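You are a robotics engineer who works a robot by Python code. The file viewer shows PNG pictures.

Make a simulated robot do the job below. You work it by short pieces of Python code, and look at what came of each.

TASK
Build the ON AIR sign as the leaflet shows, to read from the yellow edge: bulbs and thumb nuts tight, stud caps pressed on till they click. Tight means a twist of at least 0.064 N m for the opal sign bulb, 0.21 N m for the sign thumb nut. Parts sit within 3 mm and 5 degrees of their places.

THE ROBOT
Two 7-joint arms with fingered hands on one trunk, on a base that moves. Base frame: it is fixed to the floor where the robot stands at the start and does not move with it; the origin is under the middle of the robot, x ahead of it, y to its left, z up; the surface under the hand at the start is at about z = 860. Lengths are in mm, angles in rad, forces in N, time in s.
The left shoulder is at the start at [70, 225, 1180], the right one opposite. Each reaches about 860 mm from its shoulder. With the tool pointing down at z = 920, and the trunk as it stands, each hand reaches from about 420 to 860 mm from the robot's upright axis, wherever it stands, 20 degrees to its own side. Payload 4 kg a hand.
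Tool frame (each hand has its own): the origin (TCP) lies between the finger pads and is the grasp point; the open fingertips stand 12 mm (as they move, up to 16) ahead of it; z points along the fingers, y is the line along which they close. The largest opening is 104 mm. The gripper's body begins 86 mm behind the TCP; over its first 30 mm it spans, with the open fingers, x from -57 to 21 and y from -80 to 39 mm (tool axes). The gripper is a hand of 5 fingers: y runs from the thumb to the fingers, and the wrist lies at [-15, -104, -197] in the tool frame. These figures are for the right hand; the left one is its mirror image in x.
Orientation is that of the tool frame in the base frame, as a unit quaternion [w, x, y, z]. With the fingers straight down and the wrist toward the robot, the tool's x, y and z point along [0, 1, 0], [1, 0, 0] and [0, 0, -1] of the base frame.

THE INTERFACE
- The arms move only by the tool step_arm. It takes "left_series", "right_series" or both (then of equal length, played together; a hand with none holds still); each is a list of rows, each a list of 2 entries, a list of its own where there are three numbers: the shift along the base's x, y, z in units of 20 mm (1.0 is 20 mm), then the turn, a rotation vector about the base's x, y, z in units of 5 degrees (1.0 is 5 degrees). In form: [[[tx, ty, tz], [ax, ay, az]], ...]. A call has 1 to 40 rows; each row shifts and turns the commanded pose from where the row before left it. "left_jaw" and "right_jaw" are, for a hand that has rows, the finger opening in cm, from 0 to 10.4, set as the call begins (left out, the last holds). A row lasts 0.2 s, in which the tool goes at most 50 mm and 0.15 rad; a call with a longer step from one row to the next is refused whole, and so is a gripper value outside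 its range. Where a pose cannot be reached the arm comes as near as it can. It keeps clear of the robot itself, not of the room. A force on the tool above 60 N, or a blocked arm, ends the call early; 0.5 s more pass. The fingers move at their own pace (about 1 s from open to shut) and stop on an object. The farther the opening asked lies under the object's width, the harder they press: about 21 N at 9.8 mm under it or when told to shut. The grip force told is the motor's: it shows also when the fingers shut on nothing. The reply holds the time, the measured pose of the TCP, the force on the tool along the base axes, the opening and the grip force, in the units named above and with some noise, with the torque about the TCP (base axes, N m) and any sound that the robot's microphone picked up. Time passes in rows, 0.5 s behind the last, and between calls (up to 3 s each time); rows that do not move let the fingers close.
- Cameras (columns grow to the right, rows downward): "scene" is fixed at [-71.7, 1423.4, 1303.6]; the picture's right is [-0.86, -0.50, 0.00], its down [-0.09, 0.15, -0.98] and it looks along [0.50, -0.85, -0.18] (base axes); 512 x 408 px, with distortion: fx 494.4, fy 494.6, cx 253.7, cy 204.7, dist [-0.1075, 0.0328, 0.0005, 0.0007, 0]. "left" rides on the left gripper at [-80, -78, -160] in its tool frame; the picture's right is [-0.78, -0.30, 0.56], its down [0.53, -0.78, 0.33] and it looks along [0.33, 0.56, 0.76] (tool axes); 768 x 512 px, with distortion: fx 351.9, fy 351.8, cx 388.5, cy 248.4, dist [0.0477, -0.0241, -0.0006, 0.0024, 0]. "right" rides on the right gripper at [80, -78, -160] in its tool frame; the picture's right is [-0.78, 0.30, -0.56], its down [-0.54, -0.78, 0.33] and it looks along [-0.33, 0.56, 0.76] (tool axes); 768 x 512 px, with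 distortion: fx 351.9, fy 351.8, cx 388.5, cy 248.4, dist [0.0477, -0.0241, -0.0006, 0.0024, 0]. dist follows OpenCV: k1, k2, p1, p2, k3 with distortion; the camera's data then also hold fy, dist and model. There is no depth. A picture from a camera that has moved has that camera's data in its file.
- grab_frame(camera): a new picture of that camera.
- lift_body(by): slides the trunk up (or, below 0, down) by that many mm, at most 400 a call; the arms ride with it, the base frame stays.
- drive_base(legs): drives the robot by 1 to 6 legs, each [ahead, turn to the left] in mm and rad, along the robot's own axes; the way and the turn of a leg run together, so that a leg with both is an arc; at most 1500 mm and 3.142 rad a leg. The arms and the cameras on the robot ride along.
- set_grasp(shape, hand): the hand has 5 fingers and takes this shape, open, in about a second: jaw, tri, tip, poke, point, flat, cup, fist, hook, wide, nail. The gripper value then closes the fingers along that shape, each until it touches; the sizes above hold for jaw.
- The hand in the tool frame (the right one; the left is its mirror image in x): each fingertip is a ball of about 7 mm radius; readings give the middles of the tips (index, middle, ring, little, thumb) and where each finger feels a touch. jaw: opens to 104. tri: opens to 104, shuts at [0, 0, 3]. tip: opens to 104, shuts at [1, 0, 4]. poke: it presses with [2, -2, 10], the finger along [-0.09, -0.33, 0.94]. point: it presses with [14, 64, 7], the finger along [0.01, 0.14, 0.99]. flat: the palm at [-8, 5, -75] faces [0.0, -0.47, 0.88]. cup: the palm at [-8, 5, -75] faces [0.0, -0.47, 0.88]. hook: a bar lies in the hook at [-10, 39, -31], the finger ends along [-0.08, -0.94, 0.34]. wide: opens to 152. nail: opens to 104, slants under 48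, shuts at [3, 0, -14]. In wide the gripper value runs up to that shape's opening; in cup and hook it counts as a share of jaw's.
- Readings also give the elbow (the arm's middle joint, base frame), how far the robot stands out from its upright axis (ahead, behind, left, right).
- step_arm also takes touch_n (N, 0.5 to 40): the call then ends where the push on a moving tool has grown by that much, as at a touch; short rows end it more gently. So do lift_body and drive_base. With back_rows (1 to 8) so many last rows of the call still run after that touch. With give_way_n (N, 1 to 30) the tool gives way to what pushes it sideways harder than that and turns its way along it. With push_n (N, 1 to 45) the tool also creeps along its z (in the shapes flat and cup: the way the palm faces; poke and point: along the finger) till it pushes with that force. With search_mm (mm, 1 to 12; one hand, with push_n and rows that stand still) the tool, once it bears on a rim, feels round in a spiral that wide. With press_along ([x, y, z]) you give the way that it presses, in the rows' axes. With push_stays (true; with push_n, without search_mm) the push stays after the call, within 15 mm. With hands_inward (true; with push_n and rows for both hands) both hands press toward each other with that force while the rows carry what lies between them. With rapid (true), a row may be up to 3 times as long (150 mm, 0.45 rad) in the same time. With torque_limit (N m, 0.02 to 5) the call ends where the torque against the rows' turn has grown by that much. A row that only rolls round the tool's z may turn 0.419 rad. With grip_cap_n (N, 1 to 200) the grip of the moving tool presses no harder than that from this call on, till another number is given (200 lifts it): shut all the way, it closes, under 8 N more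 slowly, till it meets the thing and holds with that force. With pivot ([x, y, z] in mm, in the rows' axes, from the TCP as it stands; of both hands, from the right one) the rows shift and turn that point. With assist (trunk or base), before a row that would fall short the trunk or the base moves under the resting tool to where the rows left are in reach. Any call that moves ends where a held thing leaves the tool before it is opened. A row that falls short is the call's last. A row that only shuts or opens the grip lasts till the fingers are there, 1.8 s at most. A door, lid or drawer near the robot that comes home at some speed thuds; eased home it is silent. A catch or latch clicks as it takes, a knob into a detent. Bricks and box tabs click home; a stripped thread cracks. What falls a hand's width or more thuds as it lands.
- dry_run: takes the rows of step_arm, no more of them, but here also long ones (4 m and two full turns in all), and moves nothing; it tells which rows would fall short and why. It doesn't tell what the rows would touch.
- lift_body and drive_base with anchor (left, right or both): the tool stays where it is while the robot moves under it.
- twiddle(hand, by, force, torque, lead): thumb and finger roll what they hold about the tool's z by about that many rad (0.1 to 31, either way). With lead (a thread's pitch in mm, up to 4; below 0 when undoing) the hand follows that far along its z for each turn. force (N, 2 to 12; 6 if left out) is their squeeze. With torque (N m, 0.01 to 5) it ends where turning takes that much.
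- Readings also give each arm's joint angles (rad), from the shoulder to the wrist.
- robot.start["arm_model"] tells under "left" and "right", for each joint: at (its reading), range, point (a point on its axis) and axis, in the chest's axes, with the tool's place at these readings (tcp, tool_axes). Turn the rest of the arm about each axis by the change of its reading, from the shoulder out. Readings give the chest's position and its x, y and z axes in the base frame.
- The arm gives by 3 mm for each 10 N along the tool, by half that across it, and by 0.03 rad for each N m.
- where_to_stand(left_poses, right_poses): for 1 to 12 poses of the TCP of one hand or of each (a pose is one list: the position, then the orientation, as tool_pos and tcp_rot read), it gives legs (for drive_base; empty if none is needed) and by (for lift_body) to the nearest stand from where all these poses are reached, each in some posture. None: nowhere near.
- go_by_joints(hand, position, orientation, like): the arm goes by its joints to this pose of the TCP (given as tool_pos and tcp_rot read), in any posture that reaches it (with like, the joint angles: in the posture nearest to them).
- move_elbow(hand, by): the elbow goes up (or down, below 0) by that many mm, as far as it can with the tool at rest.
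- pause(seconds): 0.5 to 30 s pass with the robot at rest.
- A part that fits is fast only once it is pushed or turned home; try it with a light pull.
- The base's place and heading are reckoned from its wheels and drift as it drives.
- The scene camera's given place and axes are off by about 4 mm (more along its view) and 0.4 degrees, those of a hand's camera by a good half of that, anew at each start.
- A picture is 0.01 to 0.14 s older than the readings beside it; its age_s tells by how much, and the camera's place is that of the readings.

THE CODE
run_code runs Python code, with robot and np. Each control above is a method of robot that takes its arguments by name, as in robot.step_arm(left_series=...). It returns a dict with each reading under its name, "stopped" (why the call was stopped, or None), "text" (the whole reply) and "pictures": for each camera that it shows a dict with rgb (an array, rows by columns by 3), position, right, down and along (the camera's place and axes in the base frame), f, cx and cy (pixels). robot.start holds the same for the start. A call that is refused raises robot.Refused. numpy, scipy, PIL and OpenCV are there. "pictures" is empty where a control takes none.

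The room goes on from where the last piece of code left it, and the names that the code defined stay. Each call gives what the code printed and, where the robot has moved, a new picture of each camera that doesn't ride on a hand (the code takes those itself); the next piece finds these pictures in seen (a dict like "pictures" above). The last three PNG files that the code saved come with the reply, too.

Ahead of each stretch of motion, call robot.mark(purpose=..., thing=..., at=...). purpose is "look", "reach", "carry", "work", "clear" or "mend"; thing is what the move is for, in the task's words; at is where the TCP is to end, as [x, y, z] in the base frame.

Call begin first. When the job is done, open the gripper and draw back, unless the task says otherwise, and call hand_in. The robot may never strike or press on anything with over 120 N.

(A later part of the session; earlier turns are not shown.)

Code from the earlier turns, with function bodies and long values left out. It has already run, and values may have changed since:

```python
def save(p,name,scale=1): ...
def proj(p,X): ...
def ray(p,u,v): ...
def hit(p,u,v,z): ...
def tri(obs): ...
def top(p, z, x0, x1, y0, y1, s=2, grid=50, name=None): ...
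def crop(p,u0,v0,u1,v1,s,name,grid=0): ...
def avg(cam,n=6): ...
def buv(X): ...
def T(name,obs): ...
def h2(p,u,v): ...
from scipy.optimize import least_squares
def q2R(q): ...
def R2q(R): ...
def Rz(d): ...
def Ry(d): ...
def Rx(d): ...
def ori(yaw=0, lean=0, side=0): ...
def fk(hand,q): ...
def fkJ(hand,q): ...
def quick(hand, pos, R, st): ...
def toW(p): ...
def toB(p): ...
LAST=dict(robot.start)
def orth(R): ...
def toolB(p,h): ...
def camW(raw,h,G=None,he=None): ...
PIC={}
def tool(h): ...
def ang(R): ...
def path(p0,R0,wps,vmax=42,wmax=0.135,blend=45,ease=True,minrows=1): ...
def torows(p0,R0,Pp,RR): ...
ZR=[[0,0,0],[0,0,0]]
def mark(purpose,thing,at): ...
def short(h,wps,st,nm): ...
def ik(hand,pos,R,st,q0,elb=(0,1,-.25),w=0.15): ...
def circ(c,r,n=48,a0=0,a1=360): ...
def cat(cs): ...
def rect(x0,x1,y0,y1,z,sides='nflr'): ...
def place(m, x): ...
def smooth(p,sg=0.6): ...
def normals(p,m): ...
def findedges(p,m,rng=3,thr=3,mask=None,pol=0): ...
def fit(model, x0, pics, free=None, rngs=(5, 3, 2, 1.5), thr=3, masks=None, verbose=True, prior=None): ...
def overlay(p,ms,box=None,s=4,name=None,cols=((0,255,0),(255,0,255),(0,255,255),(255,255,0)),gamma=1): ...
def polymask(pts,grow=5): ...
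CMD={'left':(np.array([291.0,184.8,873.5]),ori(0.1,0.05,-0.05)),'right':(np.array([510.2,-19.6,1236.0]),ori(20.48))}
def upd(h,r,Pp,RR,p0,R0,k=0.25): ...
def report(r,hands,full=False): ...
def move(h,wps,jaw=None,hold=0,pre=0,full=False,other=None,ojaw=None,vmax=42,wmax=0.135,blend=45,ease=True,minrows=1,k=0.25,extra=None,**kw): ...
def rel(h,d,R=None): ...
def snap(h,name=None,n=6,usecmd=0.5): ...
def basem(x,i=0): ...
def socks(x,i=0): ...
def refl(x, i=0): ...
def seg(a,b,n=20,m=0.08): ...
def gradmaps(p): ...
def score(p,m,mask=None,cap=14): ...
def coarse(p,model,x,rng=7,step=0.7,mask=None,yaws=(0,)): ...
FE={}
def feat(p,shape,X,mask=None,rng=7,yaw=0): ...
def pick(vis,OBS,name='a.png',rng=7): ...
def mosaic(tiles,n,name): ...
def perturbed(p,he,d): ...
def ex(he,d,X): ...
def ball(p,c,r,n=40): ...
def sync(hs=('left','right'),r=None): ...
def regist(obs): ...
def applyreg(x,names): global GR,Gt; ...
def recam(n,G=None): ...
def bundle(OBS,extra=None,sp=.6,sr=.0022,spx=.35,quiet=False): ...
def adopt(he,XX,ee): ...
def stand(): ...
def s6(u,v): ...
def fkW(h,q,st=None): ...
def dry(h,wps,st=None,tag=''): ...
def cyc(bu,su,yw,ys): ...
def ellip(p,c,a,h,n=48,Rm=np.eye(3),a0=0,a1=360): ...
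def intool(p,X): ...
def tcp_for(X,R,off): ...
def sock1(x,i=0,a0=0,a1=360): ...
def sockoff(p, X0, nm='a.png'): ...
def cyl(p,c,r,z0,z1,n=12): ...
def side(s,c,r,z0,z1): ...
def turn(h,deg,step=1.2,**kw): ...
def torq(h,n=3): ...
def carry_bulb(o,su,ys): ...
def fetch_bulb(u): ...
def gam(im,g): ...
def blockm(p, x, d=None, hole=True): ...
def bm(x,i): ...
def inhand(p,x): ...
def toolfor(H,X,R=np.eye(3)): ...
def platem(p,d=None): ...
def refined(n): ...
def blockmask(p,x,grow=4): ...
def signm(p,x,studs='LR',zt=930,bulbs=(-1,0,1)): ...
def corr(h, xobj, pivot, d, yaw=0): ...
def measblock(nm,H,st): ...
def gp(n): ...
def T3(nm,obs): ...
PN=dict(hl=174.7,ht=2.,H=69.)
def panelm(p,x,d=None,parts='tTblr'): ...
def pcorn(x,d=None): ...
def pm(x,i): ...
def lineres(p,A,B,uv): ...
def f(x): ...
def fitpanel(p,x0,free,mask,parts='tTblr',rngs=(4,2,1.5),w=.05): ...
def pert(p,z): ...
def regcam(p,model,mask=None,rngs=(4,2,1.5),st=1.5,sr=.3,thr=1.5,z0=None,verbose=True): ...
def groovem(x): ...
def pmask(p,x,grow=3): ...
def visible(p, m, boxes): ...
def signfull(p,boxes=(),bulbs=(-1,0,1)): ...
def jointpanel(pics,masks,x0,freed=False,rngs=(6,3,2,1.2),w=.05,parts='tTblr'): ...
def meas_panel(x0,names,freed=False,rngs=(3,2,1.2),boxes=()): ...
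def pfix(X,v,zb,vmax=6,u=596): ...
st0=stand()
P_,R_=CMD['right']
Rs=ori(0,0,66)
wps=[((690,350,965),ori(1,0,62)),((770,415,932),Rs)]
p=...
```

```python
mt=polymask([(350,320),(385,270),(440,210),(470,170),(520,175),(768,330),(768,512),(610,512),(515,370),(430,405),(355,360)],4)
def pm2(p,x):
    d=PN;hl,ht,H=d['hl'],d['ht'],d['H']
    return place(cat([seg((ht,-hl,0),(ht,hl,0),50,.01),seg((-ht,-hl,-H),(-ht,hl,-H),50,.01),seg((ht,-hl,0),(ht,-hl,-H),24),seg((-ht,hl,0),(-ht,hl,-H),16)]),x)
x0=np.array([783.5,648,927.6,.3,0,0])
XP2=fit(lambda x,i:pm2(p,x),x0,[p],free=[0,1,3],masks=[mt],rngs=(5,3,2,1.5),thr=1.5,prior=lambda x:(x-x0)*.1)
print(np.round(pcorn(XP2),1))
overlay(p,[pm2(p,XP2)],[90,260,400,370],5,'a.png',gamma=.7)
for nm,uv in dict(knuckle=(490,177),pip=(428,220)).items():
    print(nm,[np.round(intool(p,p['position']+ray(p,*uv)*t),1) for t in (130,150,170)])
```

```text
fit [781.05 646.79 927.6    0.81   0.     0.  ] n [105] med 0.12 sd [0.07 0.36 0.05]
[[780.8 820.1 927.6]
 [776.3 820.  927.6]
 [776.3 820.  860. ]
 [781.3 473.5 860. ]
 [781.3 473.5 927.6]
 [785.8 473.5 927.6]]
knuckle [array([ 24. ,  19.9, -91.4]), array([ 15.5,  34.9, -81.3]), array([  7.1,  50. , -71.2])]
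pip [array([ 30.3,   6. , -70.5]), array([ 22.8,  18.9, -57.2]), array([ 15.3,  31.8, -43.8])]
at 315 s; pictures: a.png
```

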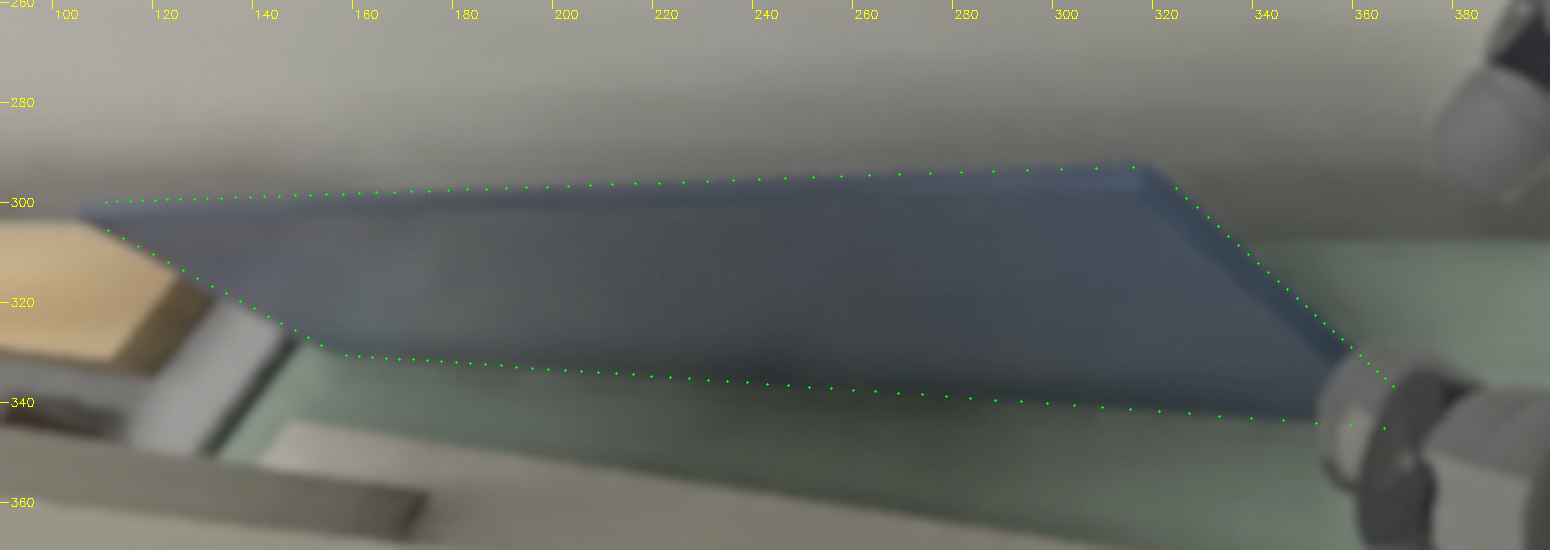

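```python
print('batten end',[np.round(hit(PIC['r22'],u,v,873.5),1) for u,v in((232,277.5),(247,285))])
wps=[((783,455,918),Rs),((783.3,488,916),Rs)]
if dry('right',wps):
    mark('reach','second blue side panel',wps[-1][0])
    r=move('right',wps,vmax=8,blend=10,touch_n=3)
    p=snap('right','r28'); save(p,'a.png',2)
```

```text
batten end [array([774.5, 257.9, 873.5]), array([775.9, 245.8, 873.5])]
 right every row is in reach
right W [784.3 488.5 915.5] [-0.42 -0.5  65.91] cmd [783.5 488.1 915.9] [-0.11 -0.12 65.98] F [-0.3 -0.  -0.3] T [0.03  0.033 0.01 ] gap 18.1 grip 0.1 elbow [ 444.  101. 1027.] t 319.0
at 319 s; pictures: scene, a.png
```

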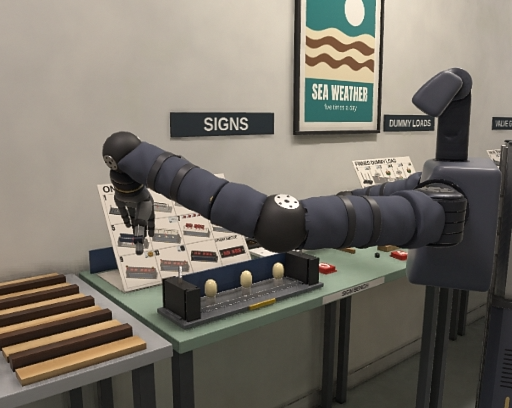

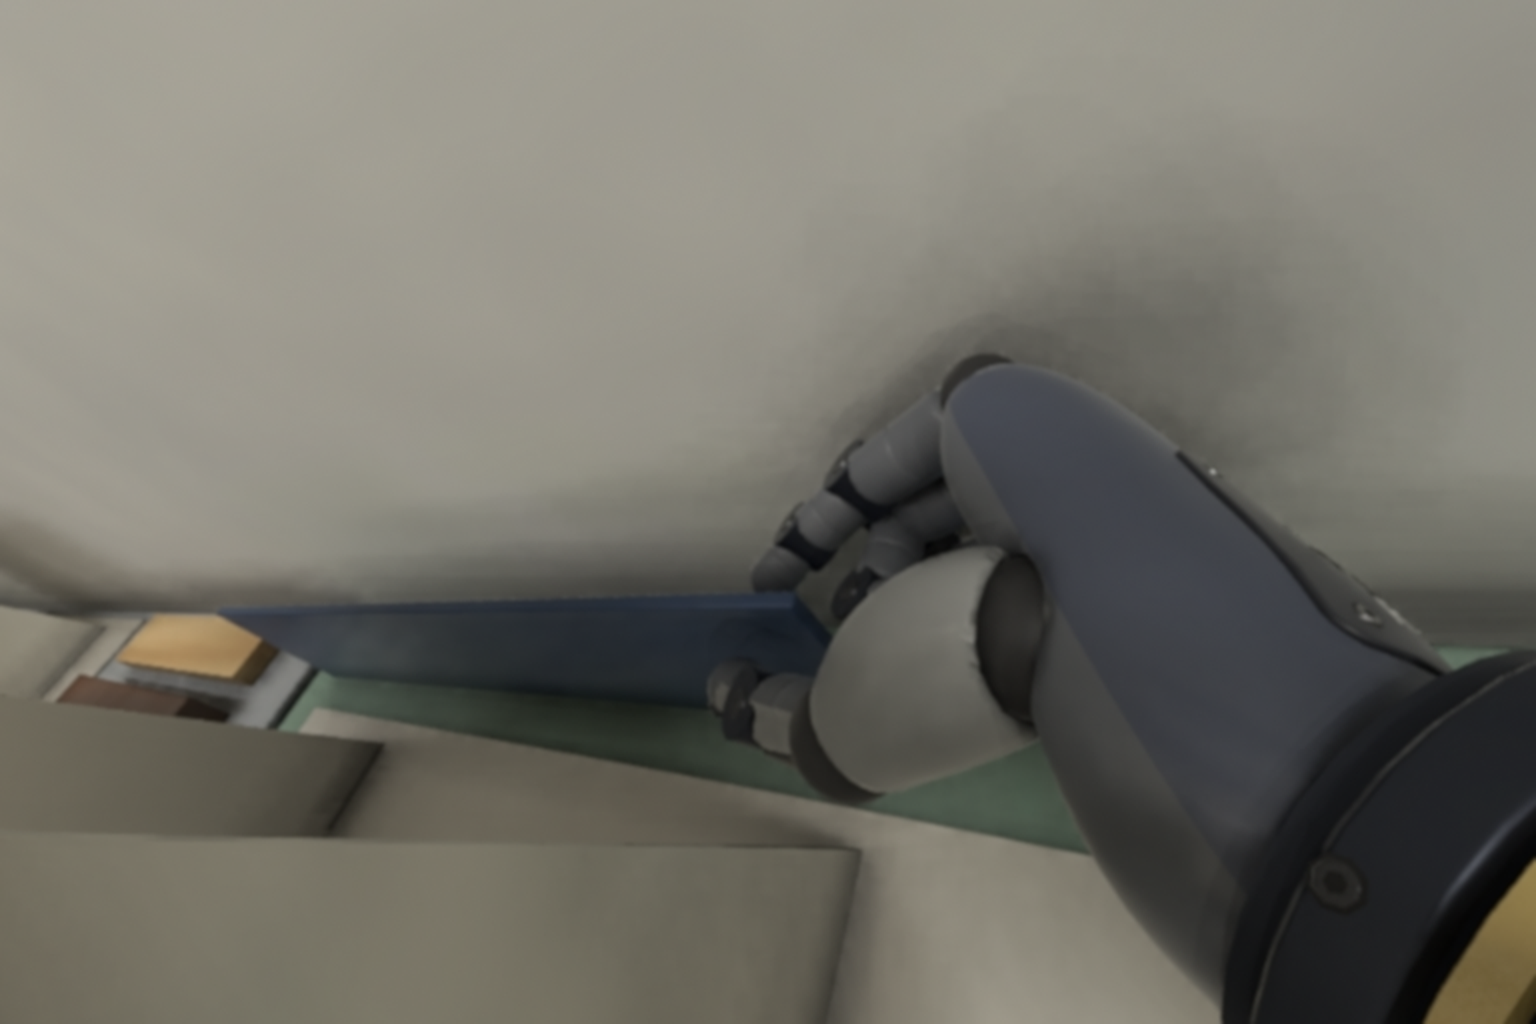

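```python
mark('reach','second blue side panel',CMD['right'][0])
r=robot.step_arm(right_series=[ZR],right_jaw=0,grip_cap_n=6); report(r,['right'])
p=snap('right','r29'); save(p,'a.png',2)
print(LAST['right_fingertips'])
```

```text
right_touch: [[2.4, 0.4, 3.6], -, -, -, [-0.5, -4.8, 2.9]]
right W [784.4 488.2 915.4] [-0.46 -0.51 65.9 ] cmd [783.5 488.1 915.9] [-0.11 -0.12 65.98] F [-0.5 -0.7  0.6] T [-0.026  0.012 -0.02 ] gap 0.0 grip 6.1 elbow [ 444.  101. 1027.] t 320.5
[[2.6, 5.4, 4.2], [-8.9, -3.9, -52.5], [-25.5, -7.6, -61.1], [-35.5, -7.5, -65.9], [-0.8, -10.3, 3.4]]
at 321 s; pictures: scene, a.png
```

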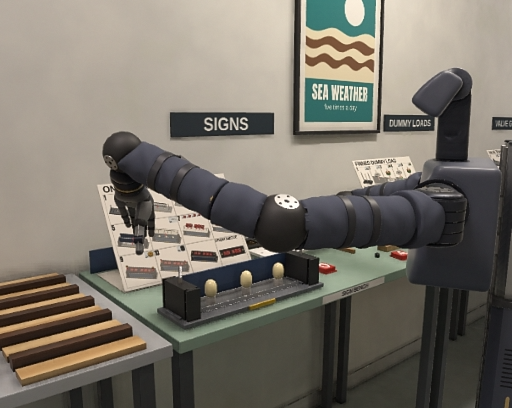

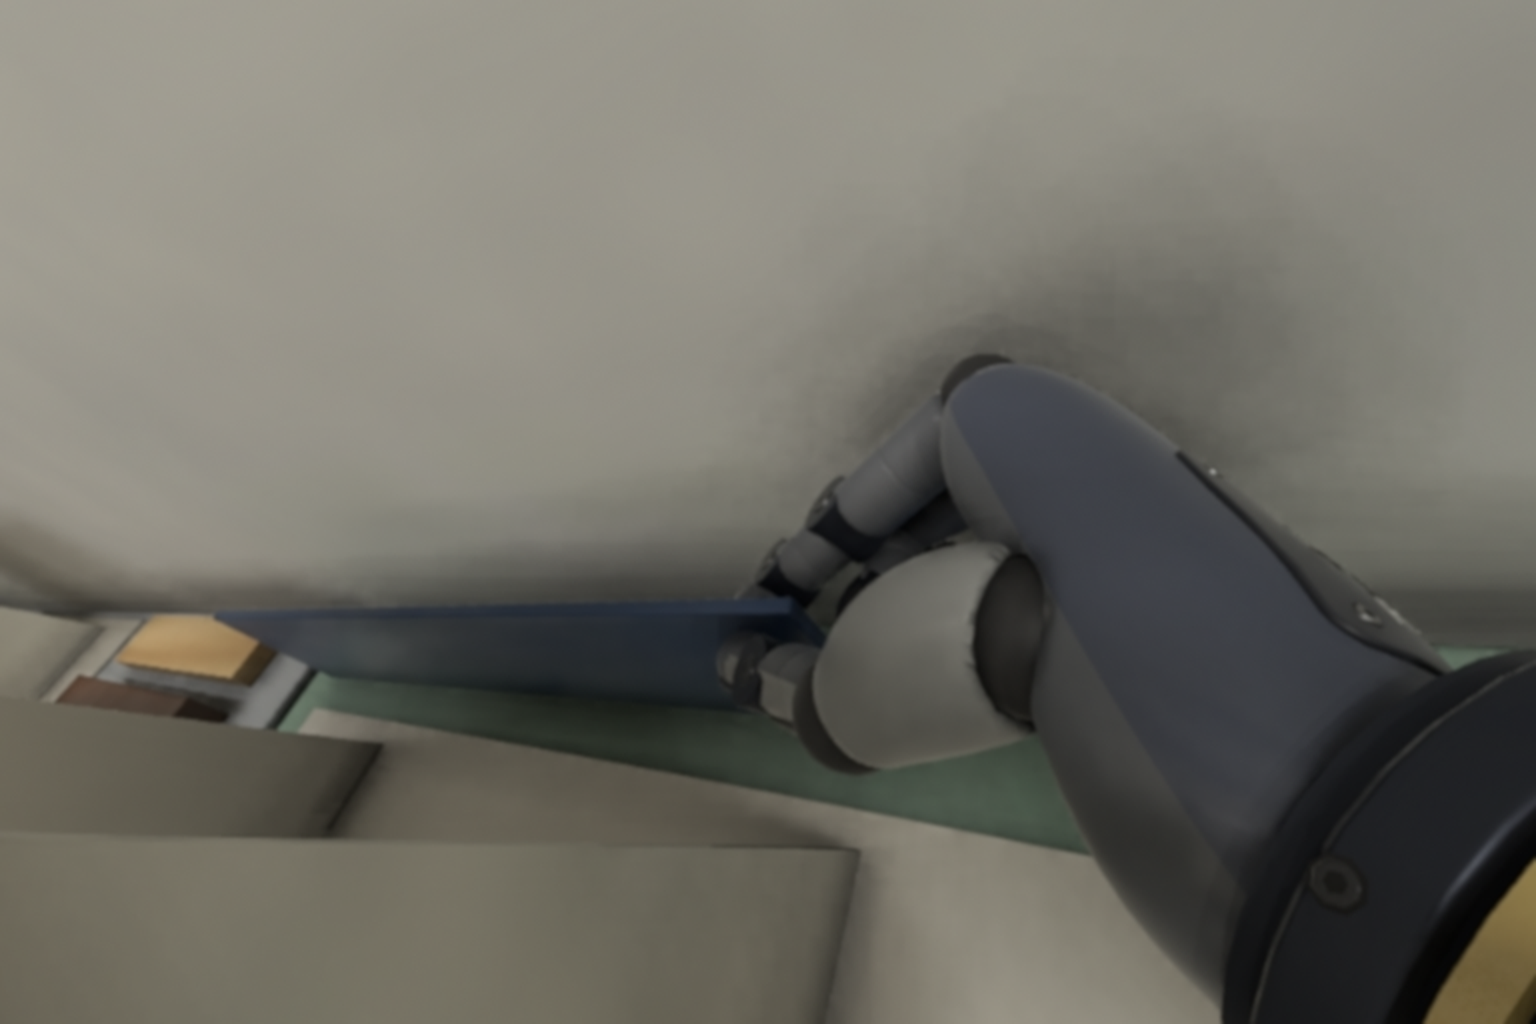

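```python
wps=[((784.8,460,916),Rs),((784.8,330,916),Rs)]
if dry('right',wps):
    mark('carry','second blue side panel',(784.8,122,916))
    r=move('right',wps,vmax=12,blend=10)
    p=snap('right','r30')
    mt2=polymask([(357,320),(372,292),(420,230),(470,170),(520,175),(768,330),(768,512),(610,512),(515,370),(430,392),(360,355)],4)
    x0=XP2+[1,-158,0,-.3,0,0]
    X=fit(lambda x,i:pm2(p,x),x0,[p],free=[0,1,3,4],masks=[mt2],rngs=(5,3,2,1.5),thr=1.5,prior=lambda x:(x-x0)*.1)
    print(np.round(pcorn(X),1))
    overlay(p,[pm2(p,X)],[0,0,768,512],2,'a.png',gamma=.7)
```

```text
right every row is in reach
   right_touch: [[2.1, -0.1, 4.4], -, -, -, [1.4, -4.4, 2.4]]
right W [785.  331.2 916.8] [-0.35 -0.52 65.95] cmd [784.8 330.3 916.2] [-0.09 -0.13 65.99] F [-0.5 -0.3 -0.2] T [0.019 0.007 0.   ] gap 0.0 grip 5.5 elbow [ 423.  -30. 1012.] t 324.1
fit [784.64 482.16 927.6    0.22   6.86   0.  ] n [70] med 0.22 sd [0.1  2.09 0.07 0.19]
[[786.2 655.5 927.3]
 [781.7 655.5 927.9]
 [773.7 655.4 860.8]
 [775.  308.8 860.8]
 [783.1 308.9 927.9]
 [787.5 308.9 927.3]]
at 324 s; pictures: scene, a.png
```

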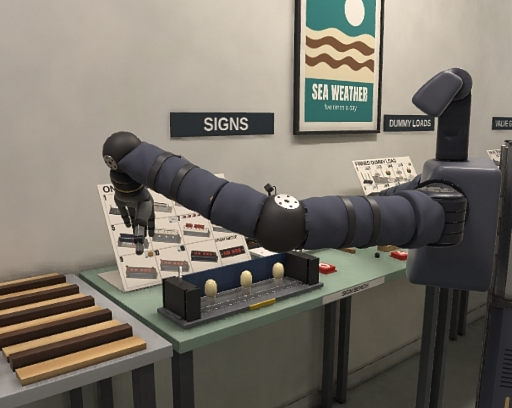

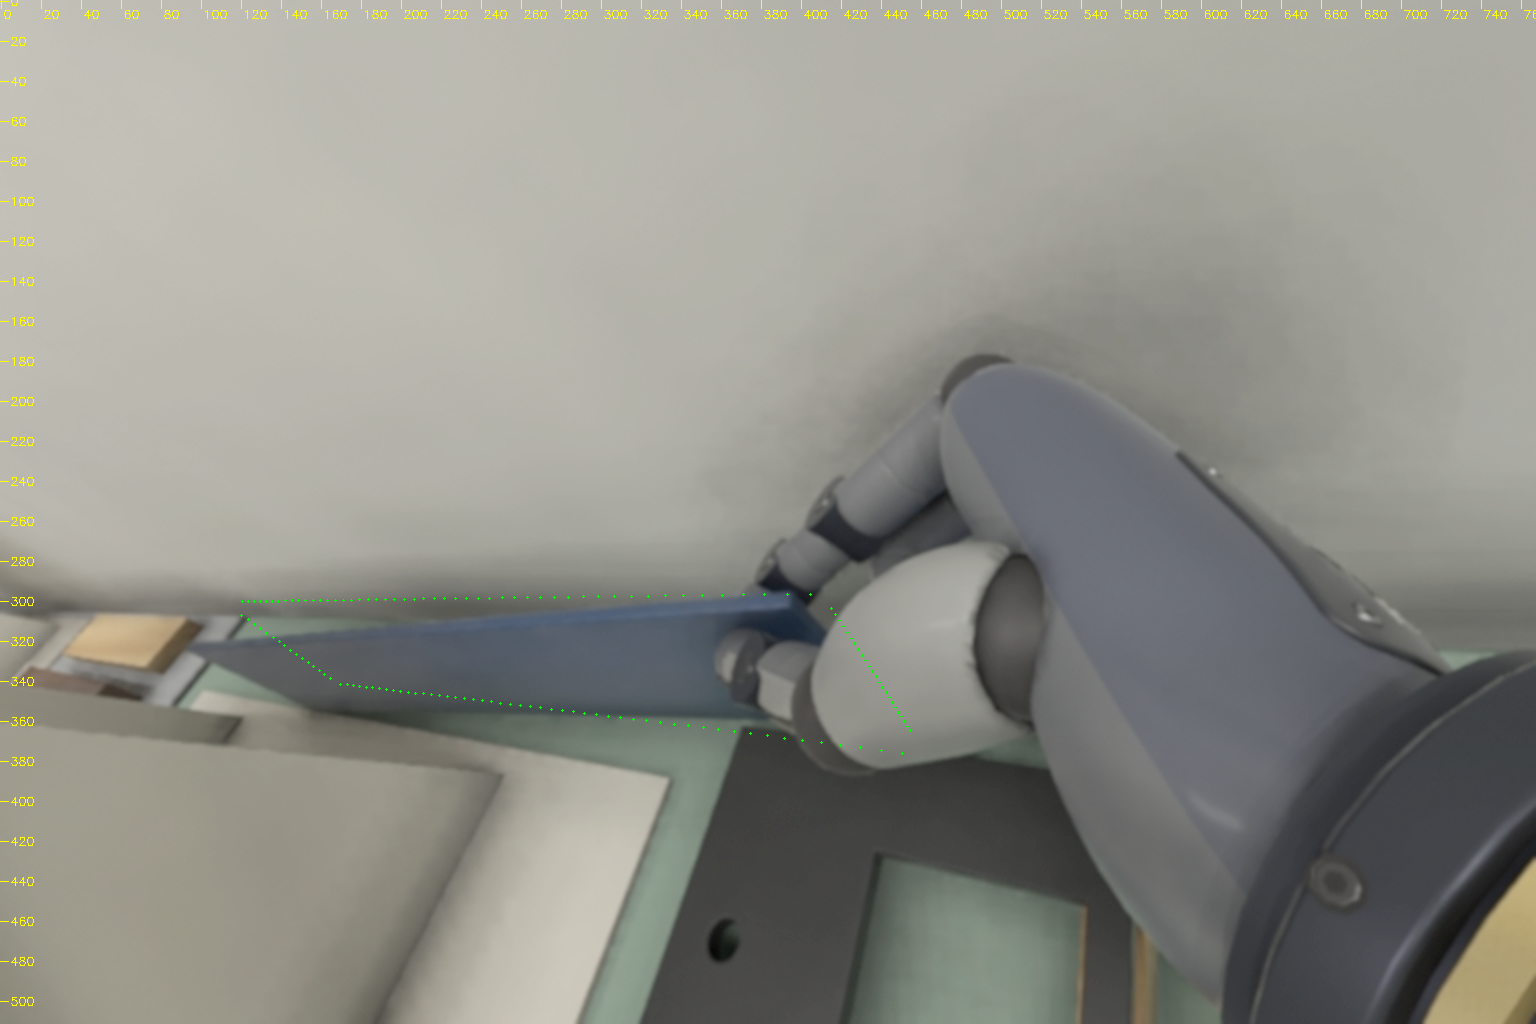

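```python
def pfitc(p,obs,x0,free,onbench=True):
    # obs: (corner index of pcorn, u, v)
    x=np.array(x0,float)
    def res(z):
        xx=x.copy();xx[free]=z; C=pcorn(xx); r=[proj(p,C[i])[0]-[u,v] for i,u,v in obs]
        if onbench: r.append([3*(C[2,2]-860.3),3*(C[3,2]-860.3)])
        r.append((xx-x)*.05); return np.concatenate(r)
    s=least_squares(res,x[free]); x[free]=s.x; print(np.round(x,2),np.round(s.fun[:2*len(obs)],1)); return x
crop(p,70,270,430,390,4,'b.png',20)
x0=pfitc(p,[(0,98,321.5),(2,155,355.5),(5,395.5,295.5)],XP2+[1,-158,0,3,0,0],[0,1,2,3,4,5])
X=fit(lambda x,i:pm2(p,x),x0,[p],free=[0,1,3,4],masks=[mt2],rngs=(3,2,1.5),thr=1.5,prior=lambda x:(x-x0)*np.array([.1,2,.1,.1,.1,.1]))
print(np.round(pcorn(X),1))
overlay(p,[pm2(p,X)],[70,270,430,390],4,'a.png',gamma=.7)
```

```text
[772.51 490.34 927.87   4.36   0.6    0.  ] [-0.1 -0.2  0.3  0.2 -0.  -0. ]
fit [772.59 490.47 927.87   4.34  -0.23   0.  ] n [98] med 0.16 sd [0.11 0.5  0.04 0.12]
[[761.7 663.4 927.9]
 [757.2 663.1 927.9]
 [757.5 663.1 860.3]
 [783.7 317.5 860.3]
 [783.4 317.5 927.9]
 [787.9 317.8 927.9]]
at 324 s; pictures: b.png, a.png
```

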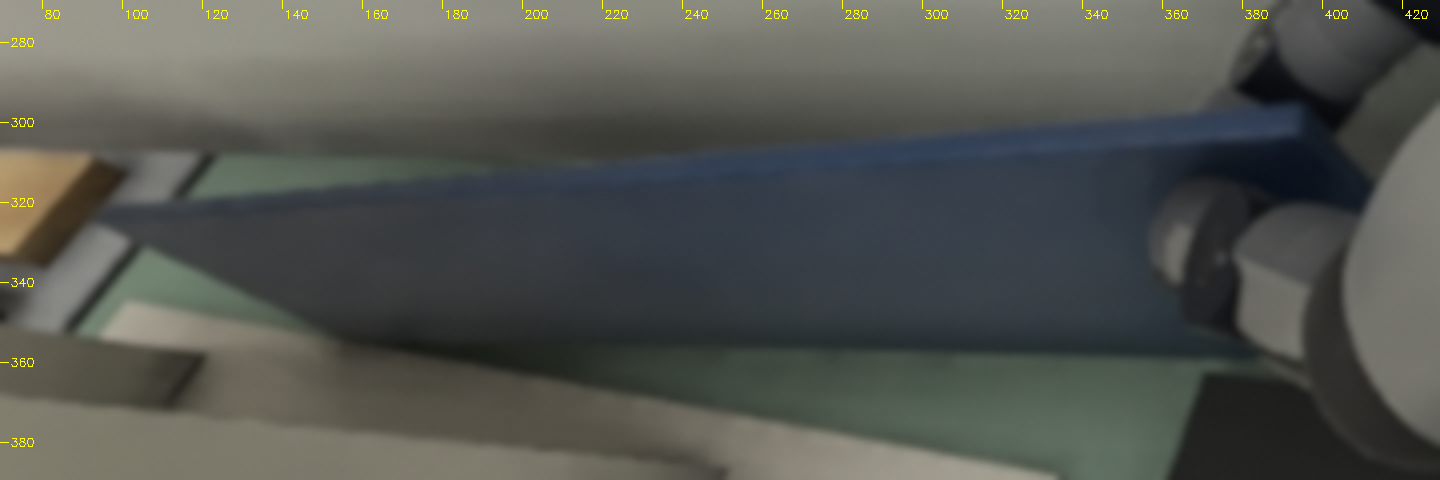

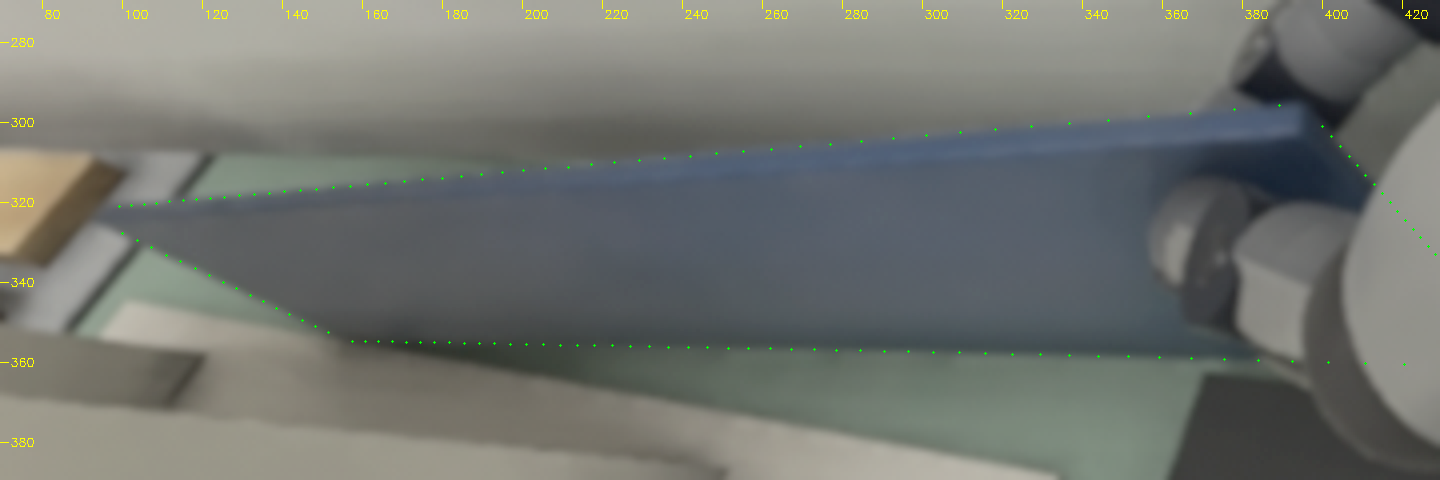

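```python
Rs2=ori(-6,0,64)
wps=[((785.3,290,916),Rs2),((785.3,124,916),Rs2)]
if dry('right',wps+[((785,135,915),ori(-4,0,25)),((785,280,913),ori(-3,2,0))]):
    mark('carry','second blue side panel',wps[-1][0])
    r=move('right',wps,vmax=12,blend=10)
    p=snap('right','r31')
    crop(p,40,240,440,420,3.5,'b.png',20)
    save(p,'a.png',2)
```

```text
right every row is in reach
   right_touch: [[2.4, 0.7, 4.1], -, -, -, [1.1, -3.8, 3.4]]
right W [785.7 124.1 917.5] [-6.18  0.19 64.24] cmd [785.4 124.  916.2] [-6.05  0.05 64.06] F [ 0.   0.  -0.3] T [-0.007  0.019  0.   ] gap 0.0 grip 6.4 elbow [ 367. -138. 1026.] t 329.0
at 329 s; pictures: scene, b.png, a.png
```

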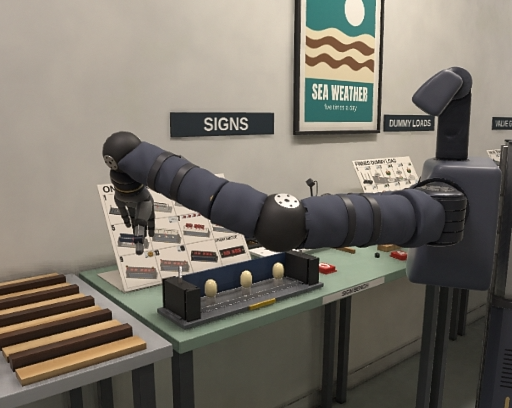

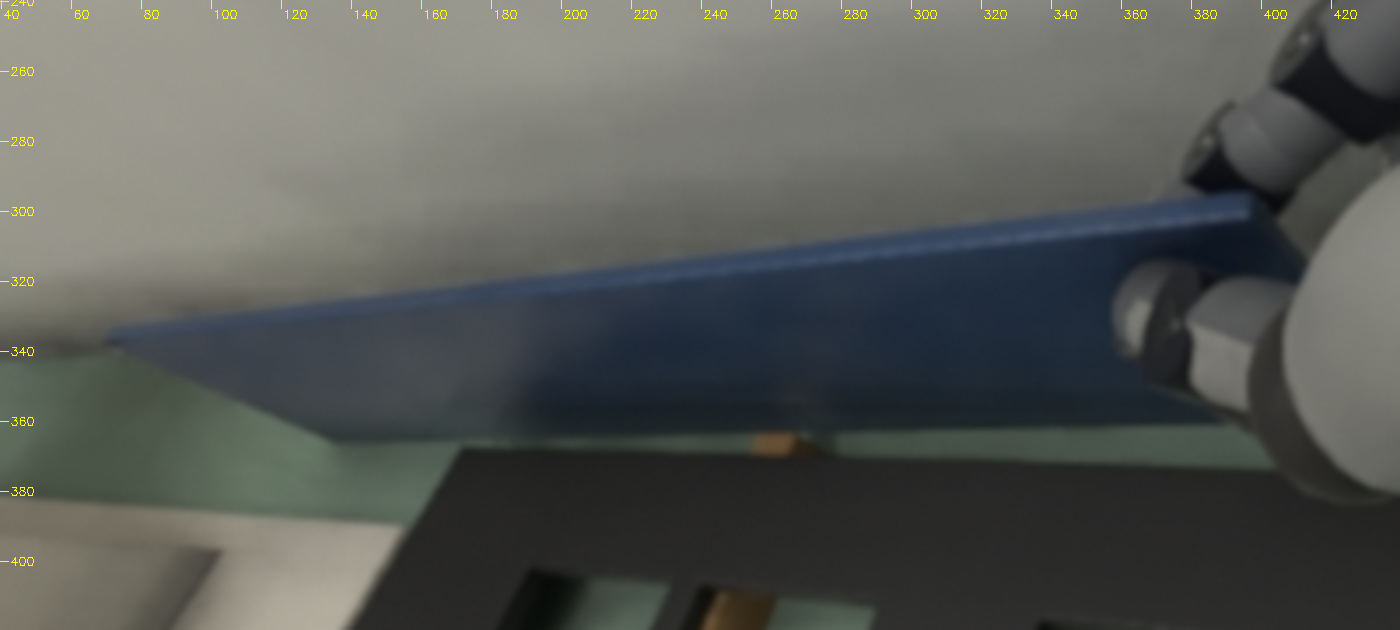

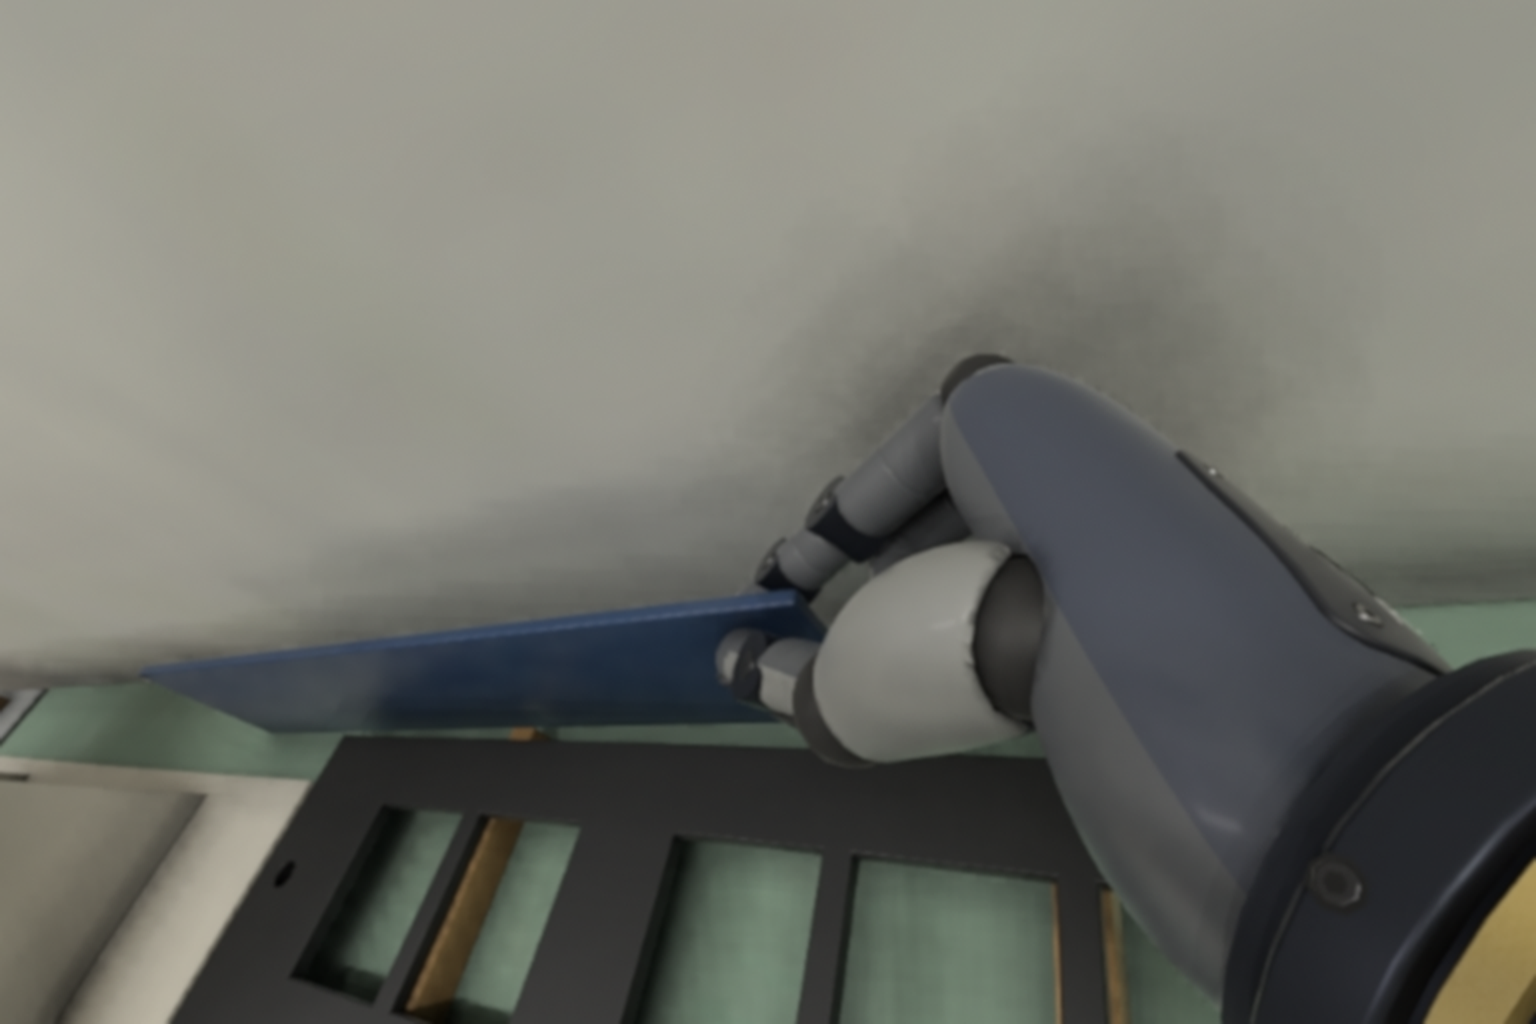

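```python
x0=pfitc(p,[(0,73,333),(2,136,365.5),(5,397,295)],[783,283,927.8,0,0,0],[0,1,2,3,4,5])
X=fit(lambda x,i:pm2(p,x),x0,[p],free=[0,1,3,4],masks=[mt2],rngs=(3,2,1.5),thr=1.5,prior=lambda x:(x-x0)*np.array([.1,2,.1,.1,.1,.1]))
print(np.round(pcorn(X),1)); XP2=X
overlay(p,[pm2(p,X)],[40,270,440,390],3.8,'a.png',gamma=.7)
print('black corner',hit(p,171,368,878.5))
```

```text
[782.53 284.13 928.03   1.11  -1.69   0.06] [ 0.8  0.7  1.   0.6 -0.5 -0.1]
fit [783.1  287.35 928.03   0.99  -0.62   0.06] n [101] med 0.11 sd [0.07 0.97 0.04 0.12]
[[782.3 460.7 928.2]
 [777.8 460.6 928.2]
 [778.6 460.7 860.6]
 [784.6 114.1 860.2]
 [783.9 114.  927.8]
 [788.3 114.1 927.9]]
black corner [769.77960027 360.14379019 878.5       ]
at 329 s; pictures: a.png
```

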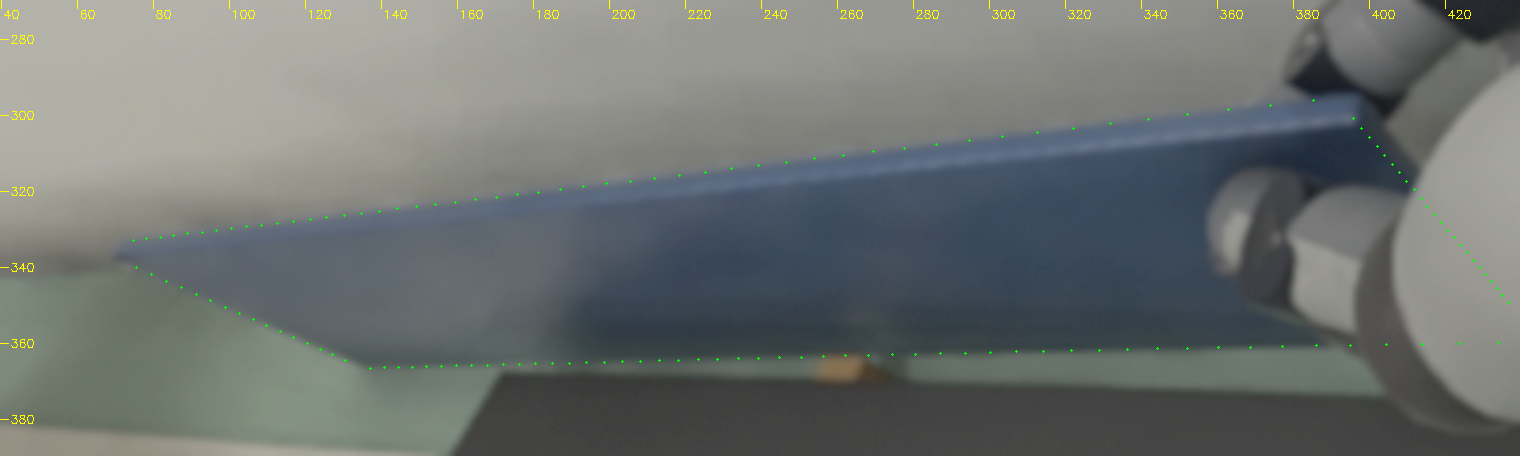

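```python
Rt=ori(-6,3,0)
wps=[((786.2,130,916),ori(-6,0,48)),((786.0,150,916),ori(-6,2,22)),((785.2,200,916),ori(-6,3,4)),((783.9,284,915),Rt)]
if dry('right',wps):
    mark('reach','second blue side panel',wps[-1][0])
    r=move('right',wps,jaw=15,pre=2,vmax=18,blend=10,wmax=.11)
    p=snap('right','r32')
    x0=XP2.copy();x0[1]=285
    overlay(p,[panelm(p,x0)],[0,0,768,512],2,'a.png',gamma=.7); print(LAST['right_fingertips'])
```

```text
right every row is in reach
right W [784.  284.9 915.8] [-5.91  3.1   0.18] cmd [783.9 284.1 915.2] [-5.98  3.03  0.04] F [ 0.5 -0.4  0. ] T [ 0.016 -0.015  0.   ] gap 15.0 grip 0.1 elbow [ 457.   52. 1098.] t 334.1
[[0.6, 14.9, 3.6], [-8.5, -3.9, -46.8], [-25.1, -7.1, -55.1], [-36.7, -7.5, -61.8], [0.1, -15.9, 2.7]]
at 334 s; pictures: scene, a.png
```

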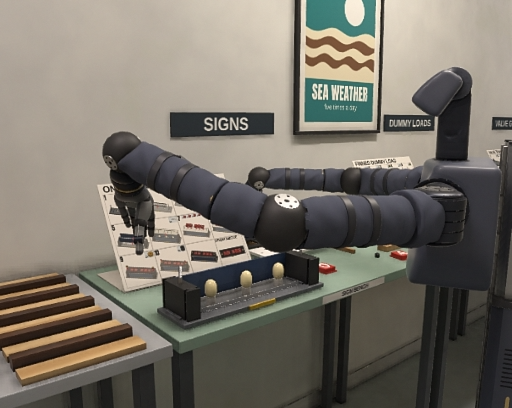

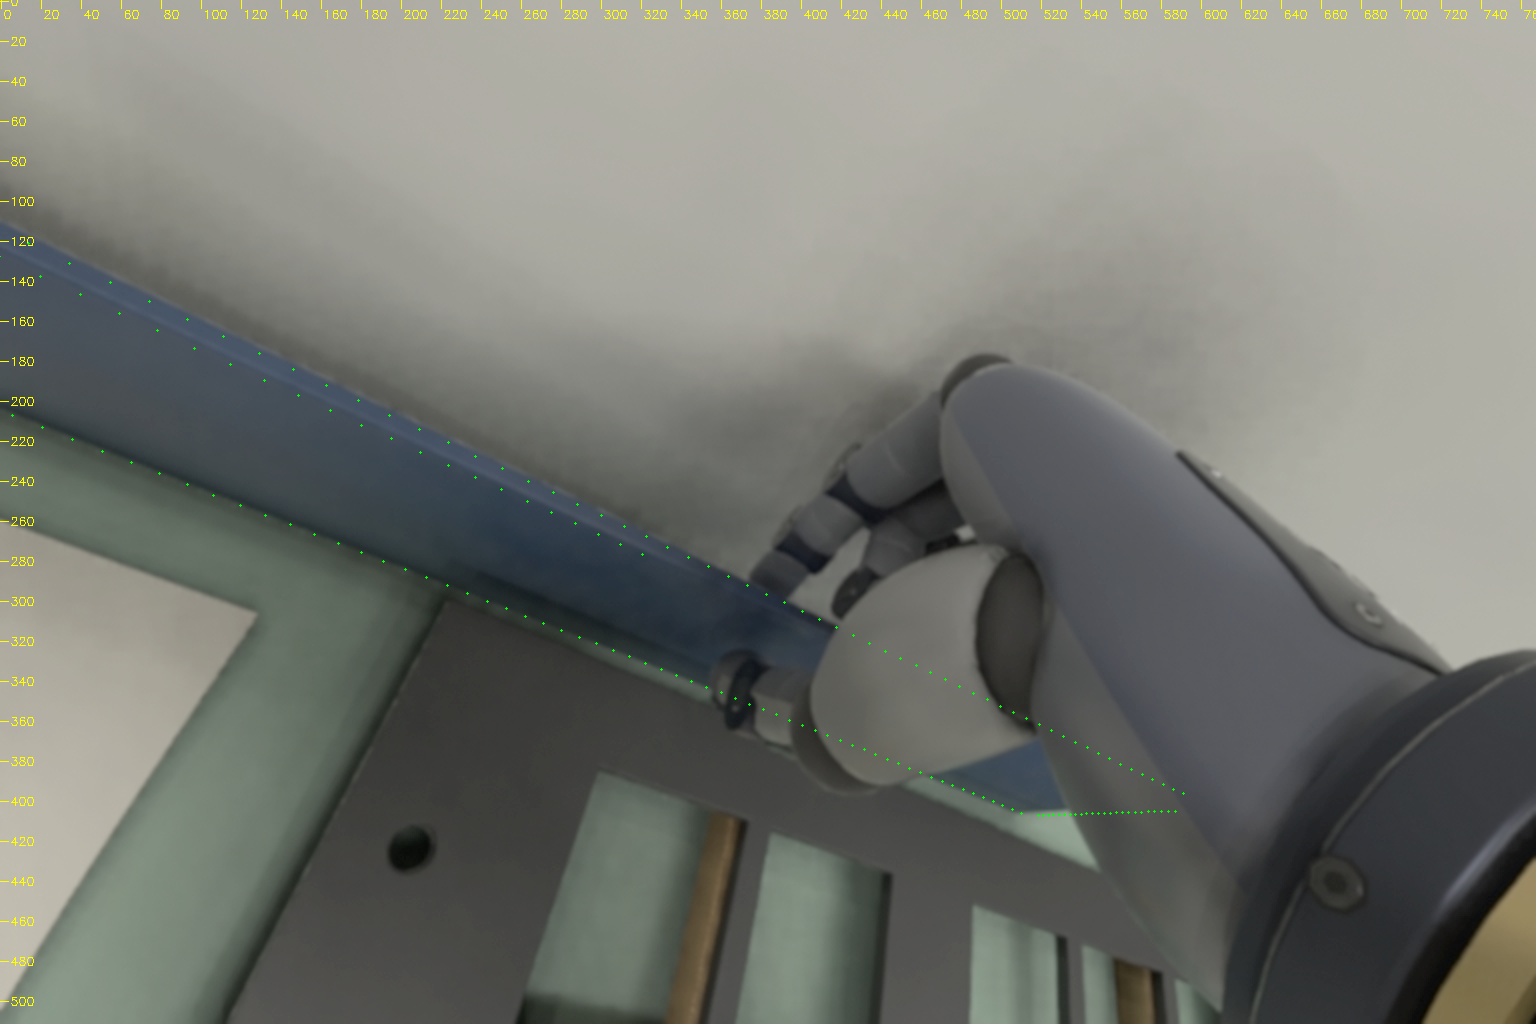

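```python
x0=XP2.copy();x0[1]=286;x0[2]=927.7;x0[4]=0;x0[5]=0
X=fit(lambda x,i:panelm(p,x),x0,[p],free=[0,1,3,4],masks=[mt],rngs=(5,3,2,1.5),thr=1.5,prior=lambda x:(x-x0)*np.array([.1,.1,.1,.1,.1,.1]))
print(np.round(pcorn(X),1), p['tp'])
overlay(p,[panelm(p,X),circ(FE['bh+'][1],4.5)],[180,280,560,460],4,'a.png',gamma=.7)
```

```text
fit [784.09 291.33 927.7    0.81   0.22   0.  ] n [90] med 0.16 sd [0.09 0.83 0.04 0.07]
[[783.9 464.6 927.7]
 [779.4 464.6 927.7]
 [779.1 464.6 860.1]
 [784.  118.  860.1]
 [784.3 118.  927.7]
 [788.8 118.1 927.7]] [784.00696949 284.90571761 915.78499758]
at 334 s; pictures: a.png
```

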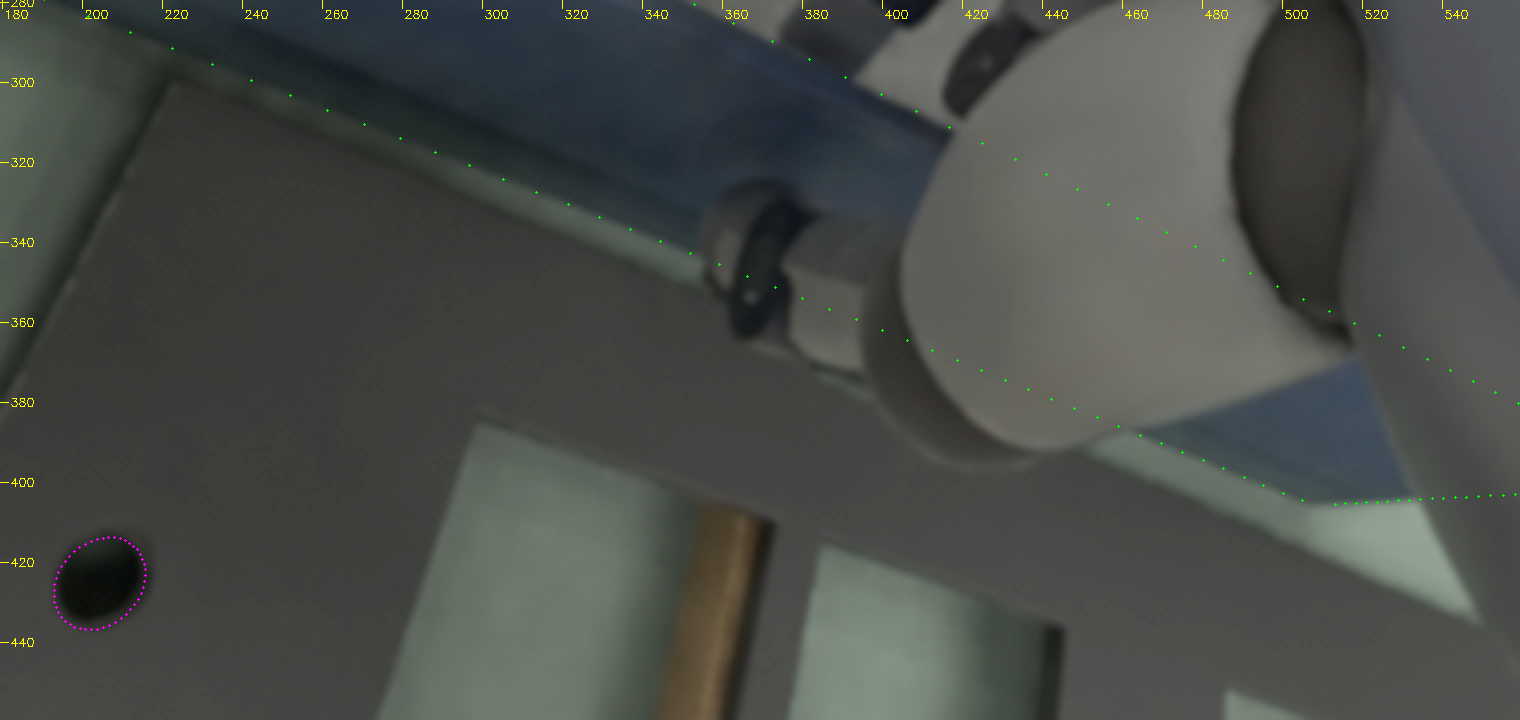

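```python
P_,R_=CMD['right']
mark('reach','second blue side panel',P_)
r=robot.step_arm(right_series=[ZR],right_jaw=0,grip_cap_n=200); report(r,['right'])
wps=[(P_+[0,0,25],R_),((778,250,965),R_),((765,195,990),R_)]
if dry('right',wps):
    mark('carry','second blue side panel',wps[-1][0])
    r=move('right',wps,vmax=18,blend=20,hold=1)
    p=snap('right','r33'); save(p,'a.png',2); print(LAST['right_fingertips'])
```

```text
right_touch: [[0.6, 3.0, 3.3], -, -, -, [1.1, -2.9, 2.7]]
right W [783.9 284.  915.3] [-5.95  2.97  0.25] cmd [783.9 284.1 915.2] [-5.98  3.03  0.04] F [-0.3 -0.1  0.7] T [ 0.004 -0.009 -0.02 ] gap 0.6 grip 21.3 elbow [ 457.   52. 1098.] t 335.2
 right every row is in reach
   right_touch: [[1.1, 2.1, 4.6], -, -, -, [1.0, -3.4, 2.8]]
right W [766.  193.7 988.9] [-5.97  3.    0.3 ] cmd [765.2 194.7 989.7] [-5.98  3.02  0.11] F [-0.6  0.1 -1.7] T [-0.02   0.025 -0.02 ] gap 0.2 grip 20.4 elbow [ 444.  -35. 1128.] t 337.5
[[0.7, 6.1, 3.9], [-8.1, -1.9, -59.1], [-24.3, -5.4, -65.0], [-37.0, -6.0, -70.8], [-0.6, -8.0, 2.3]]
at 338 s; pictures: scene, a.png
```

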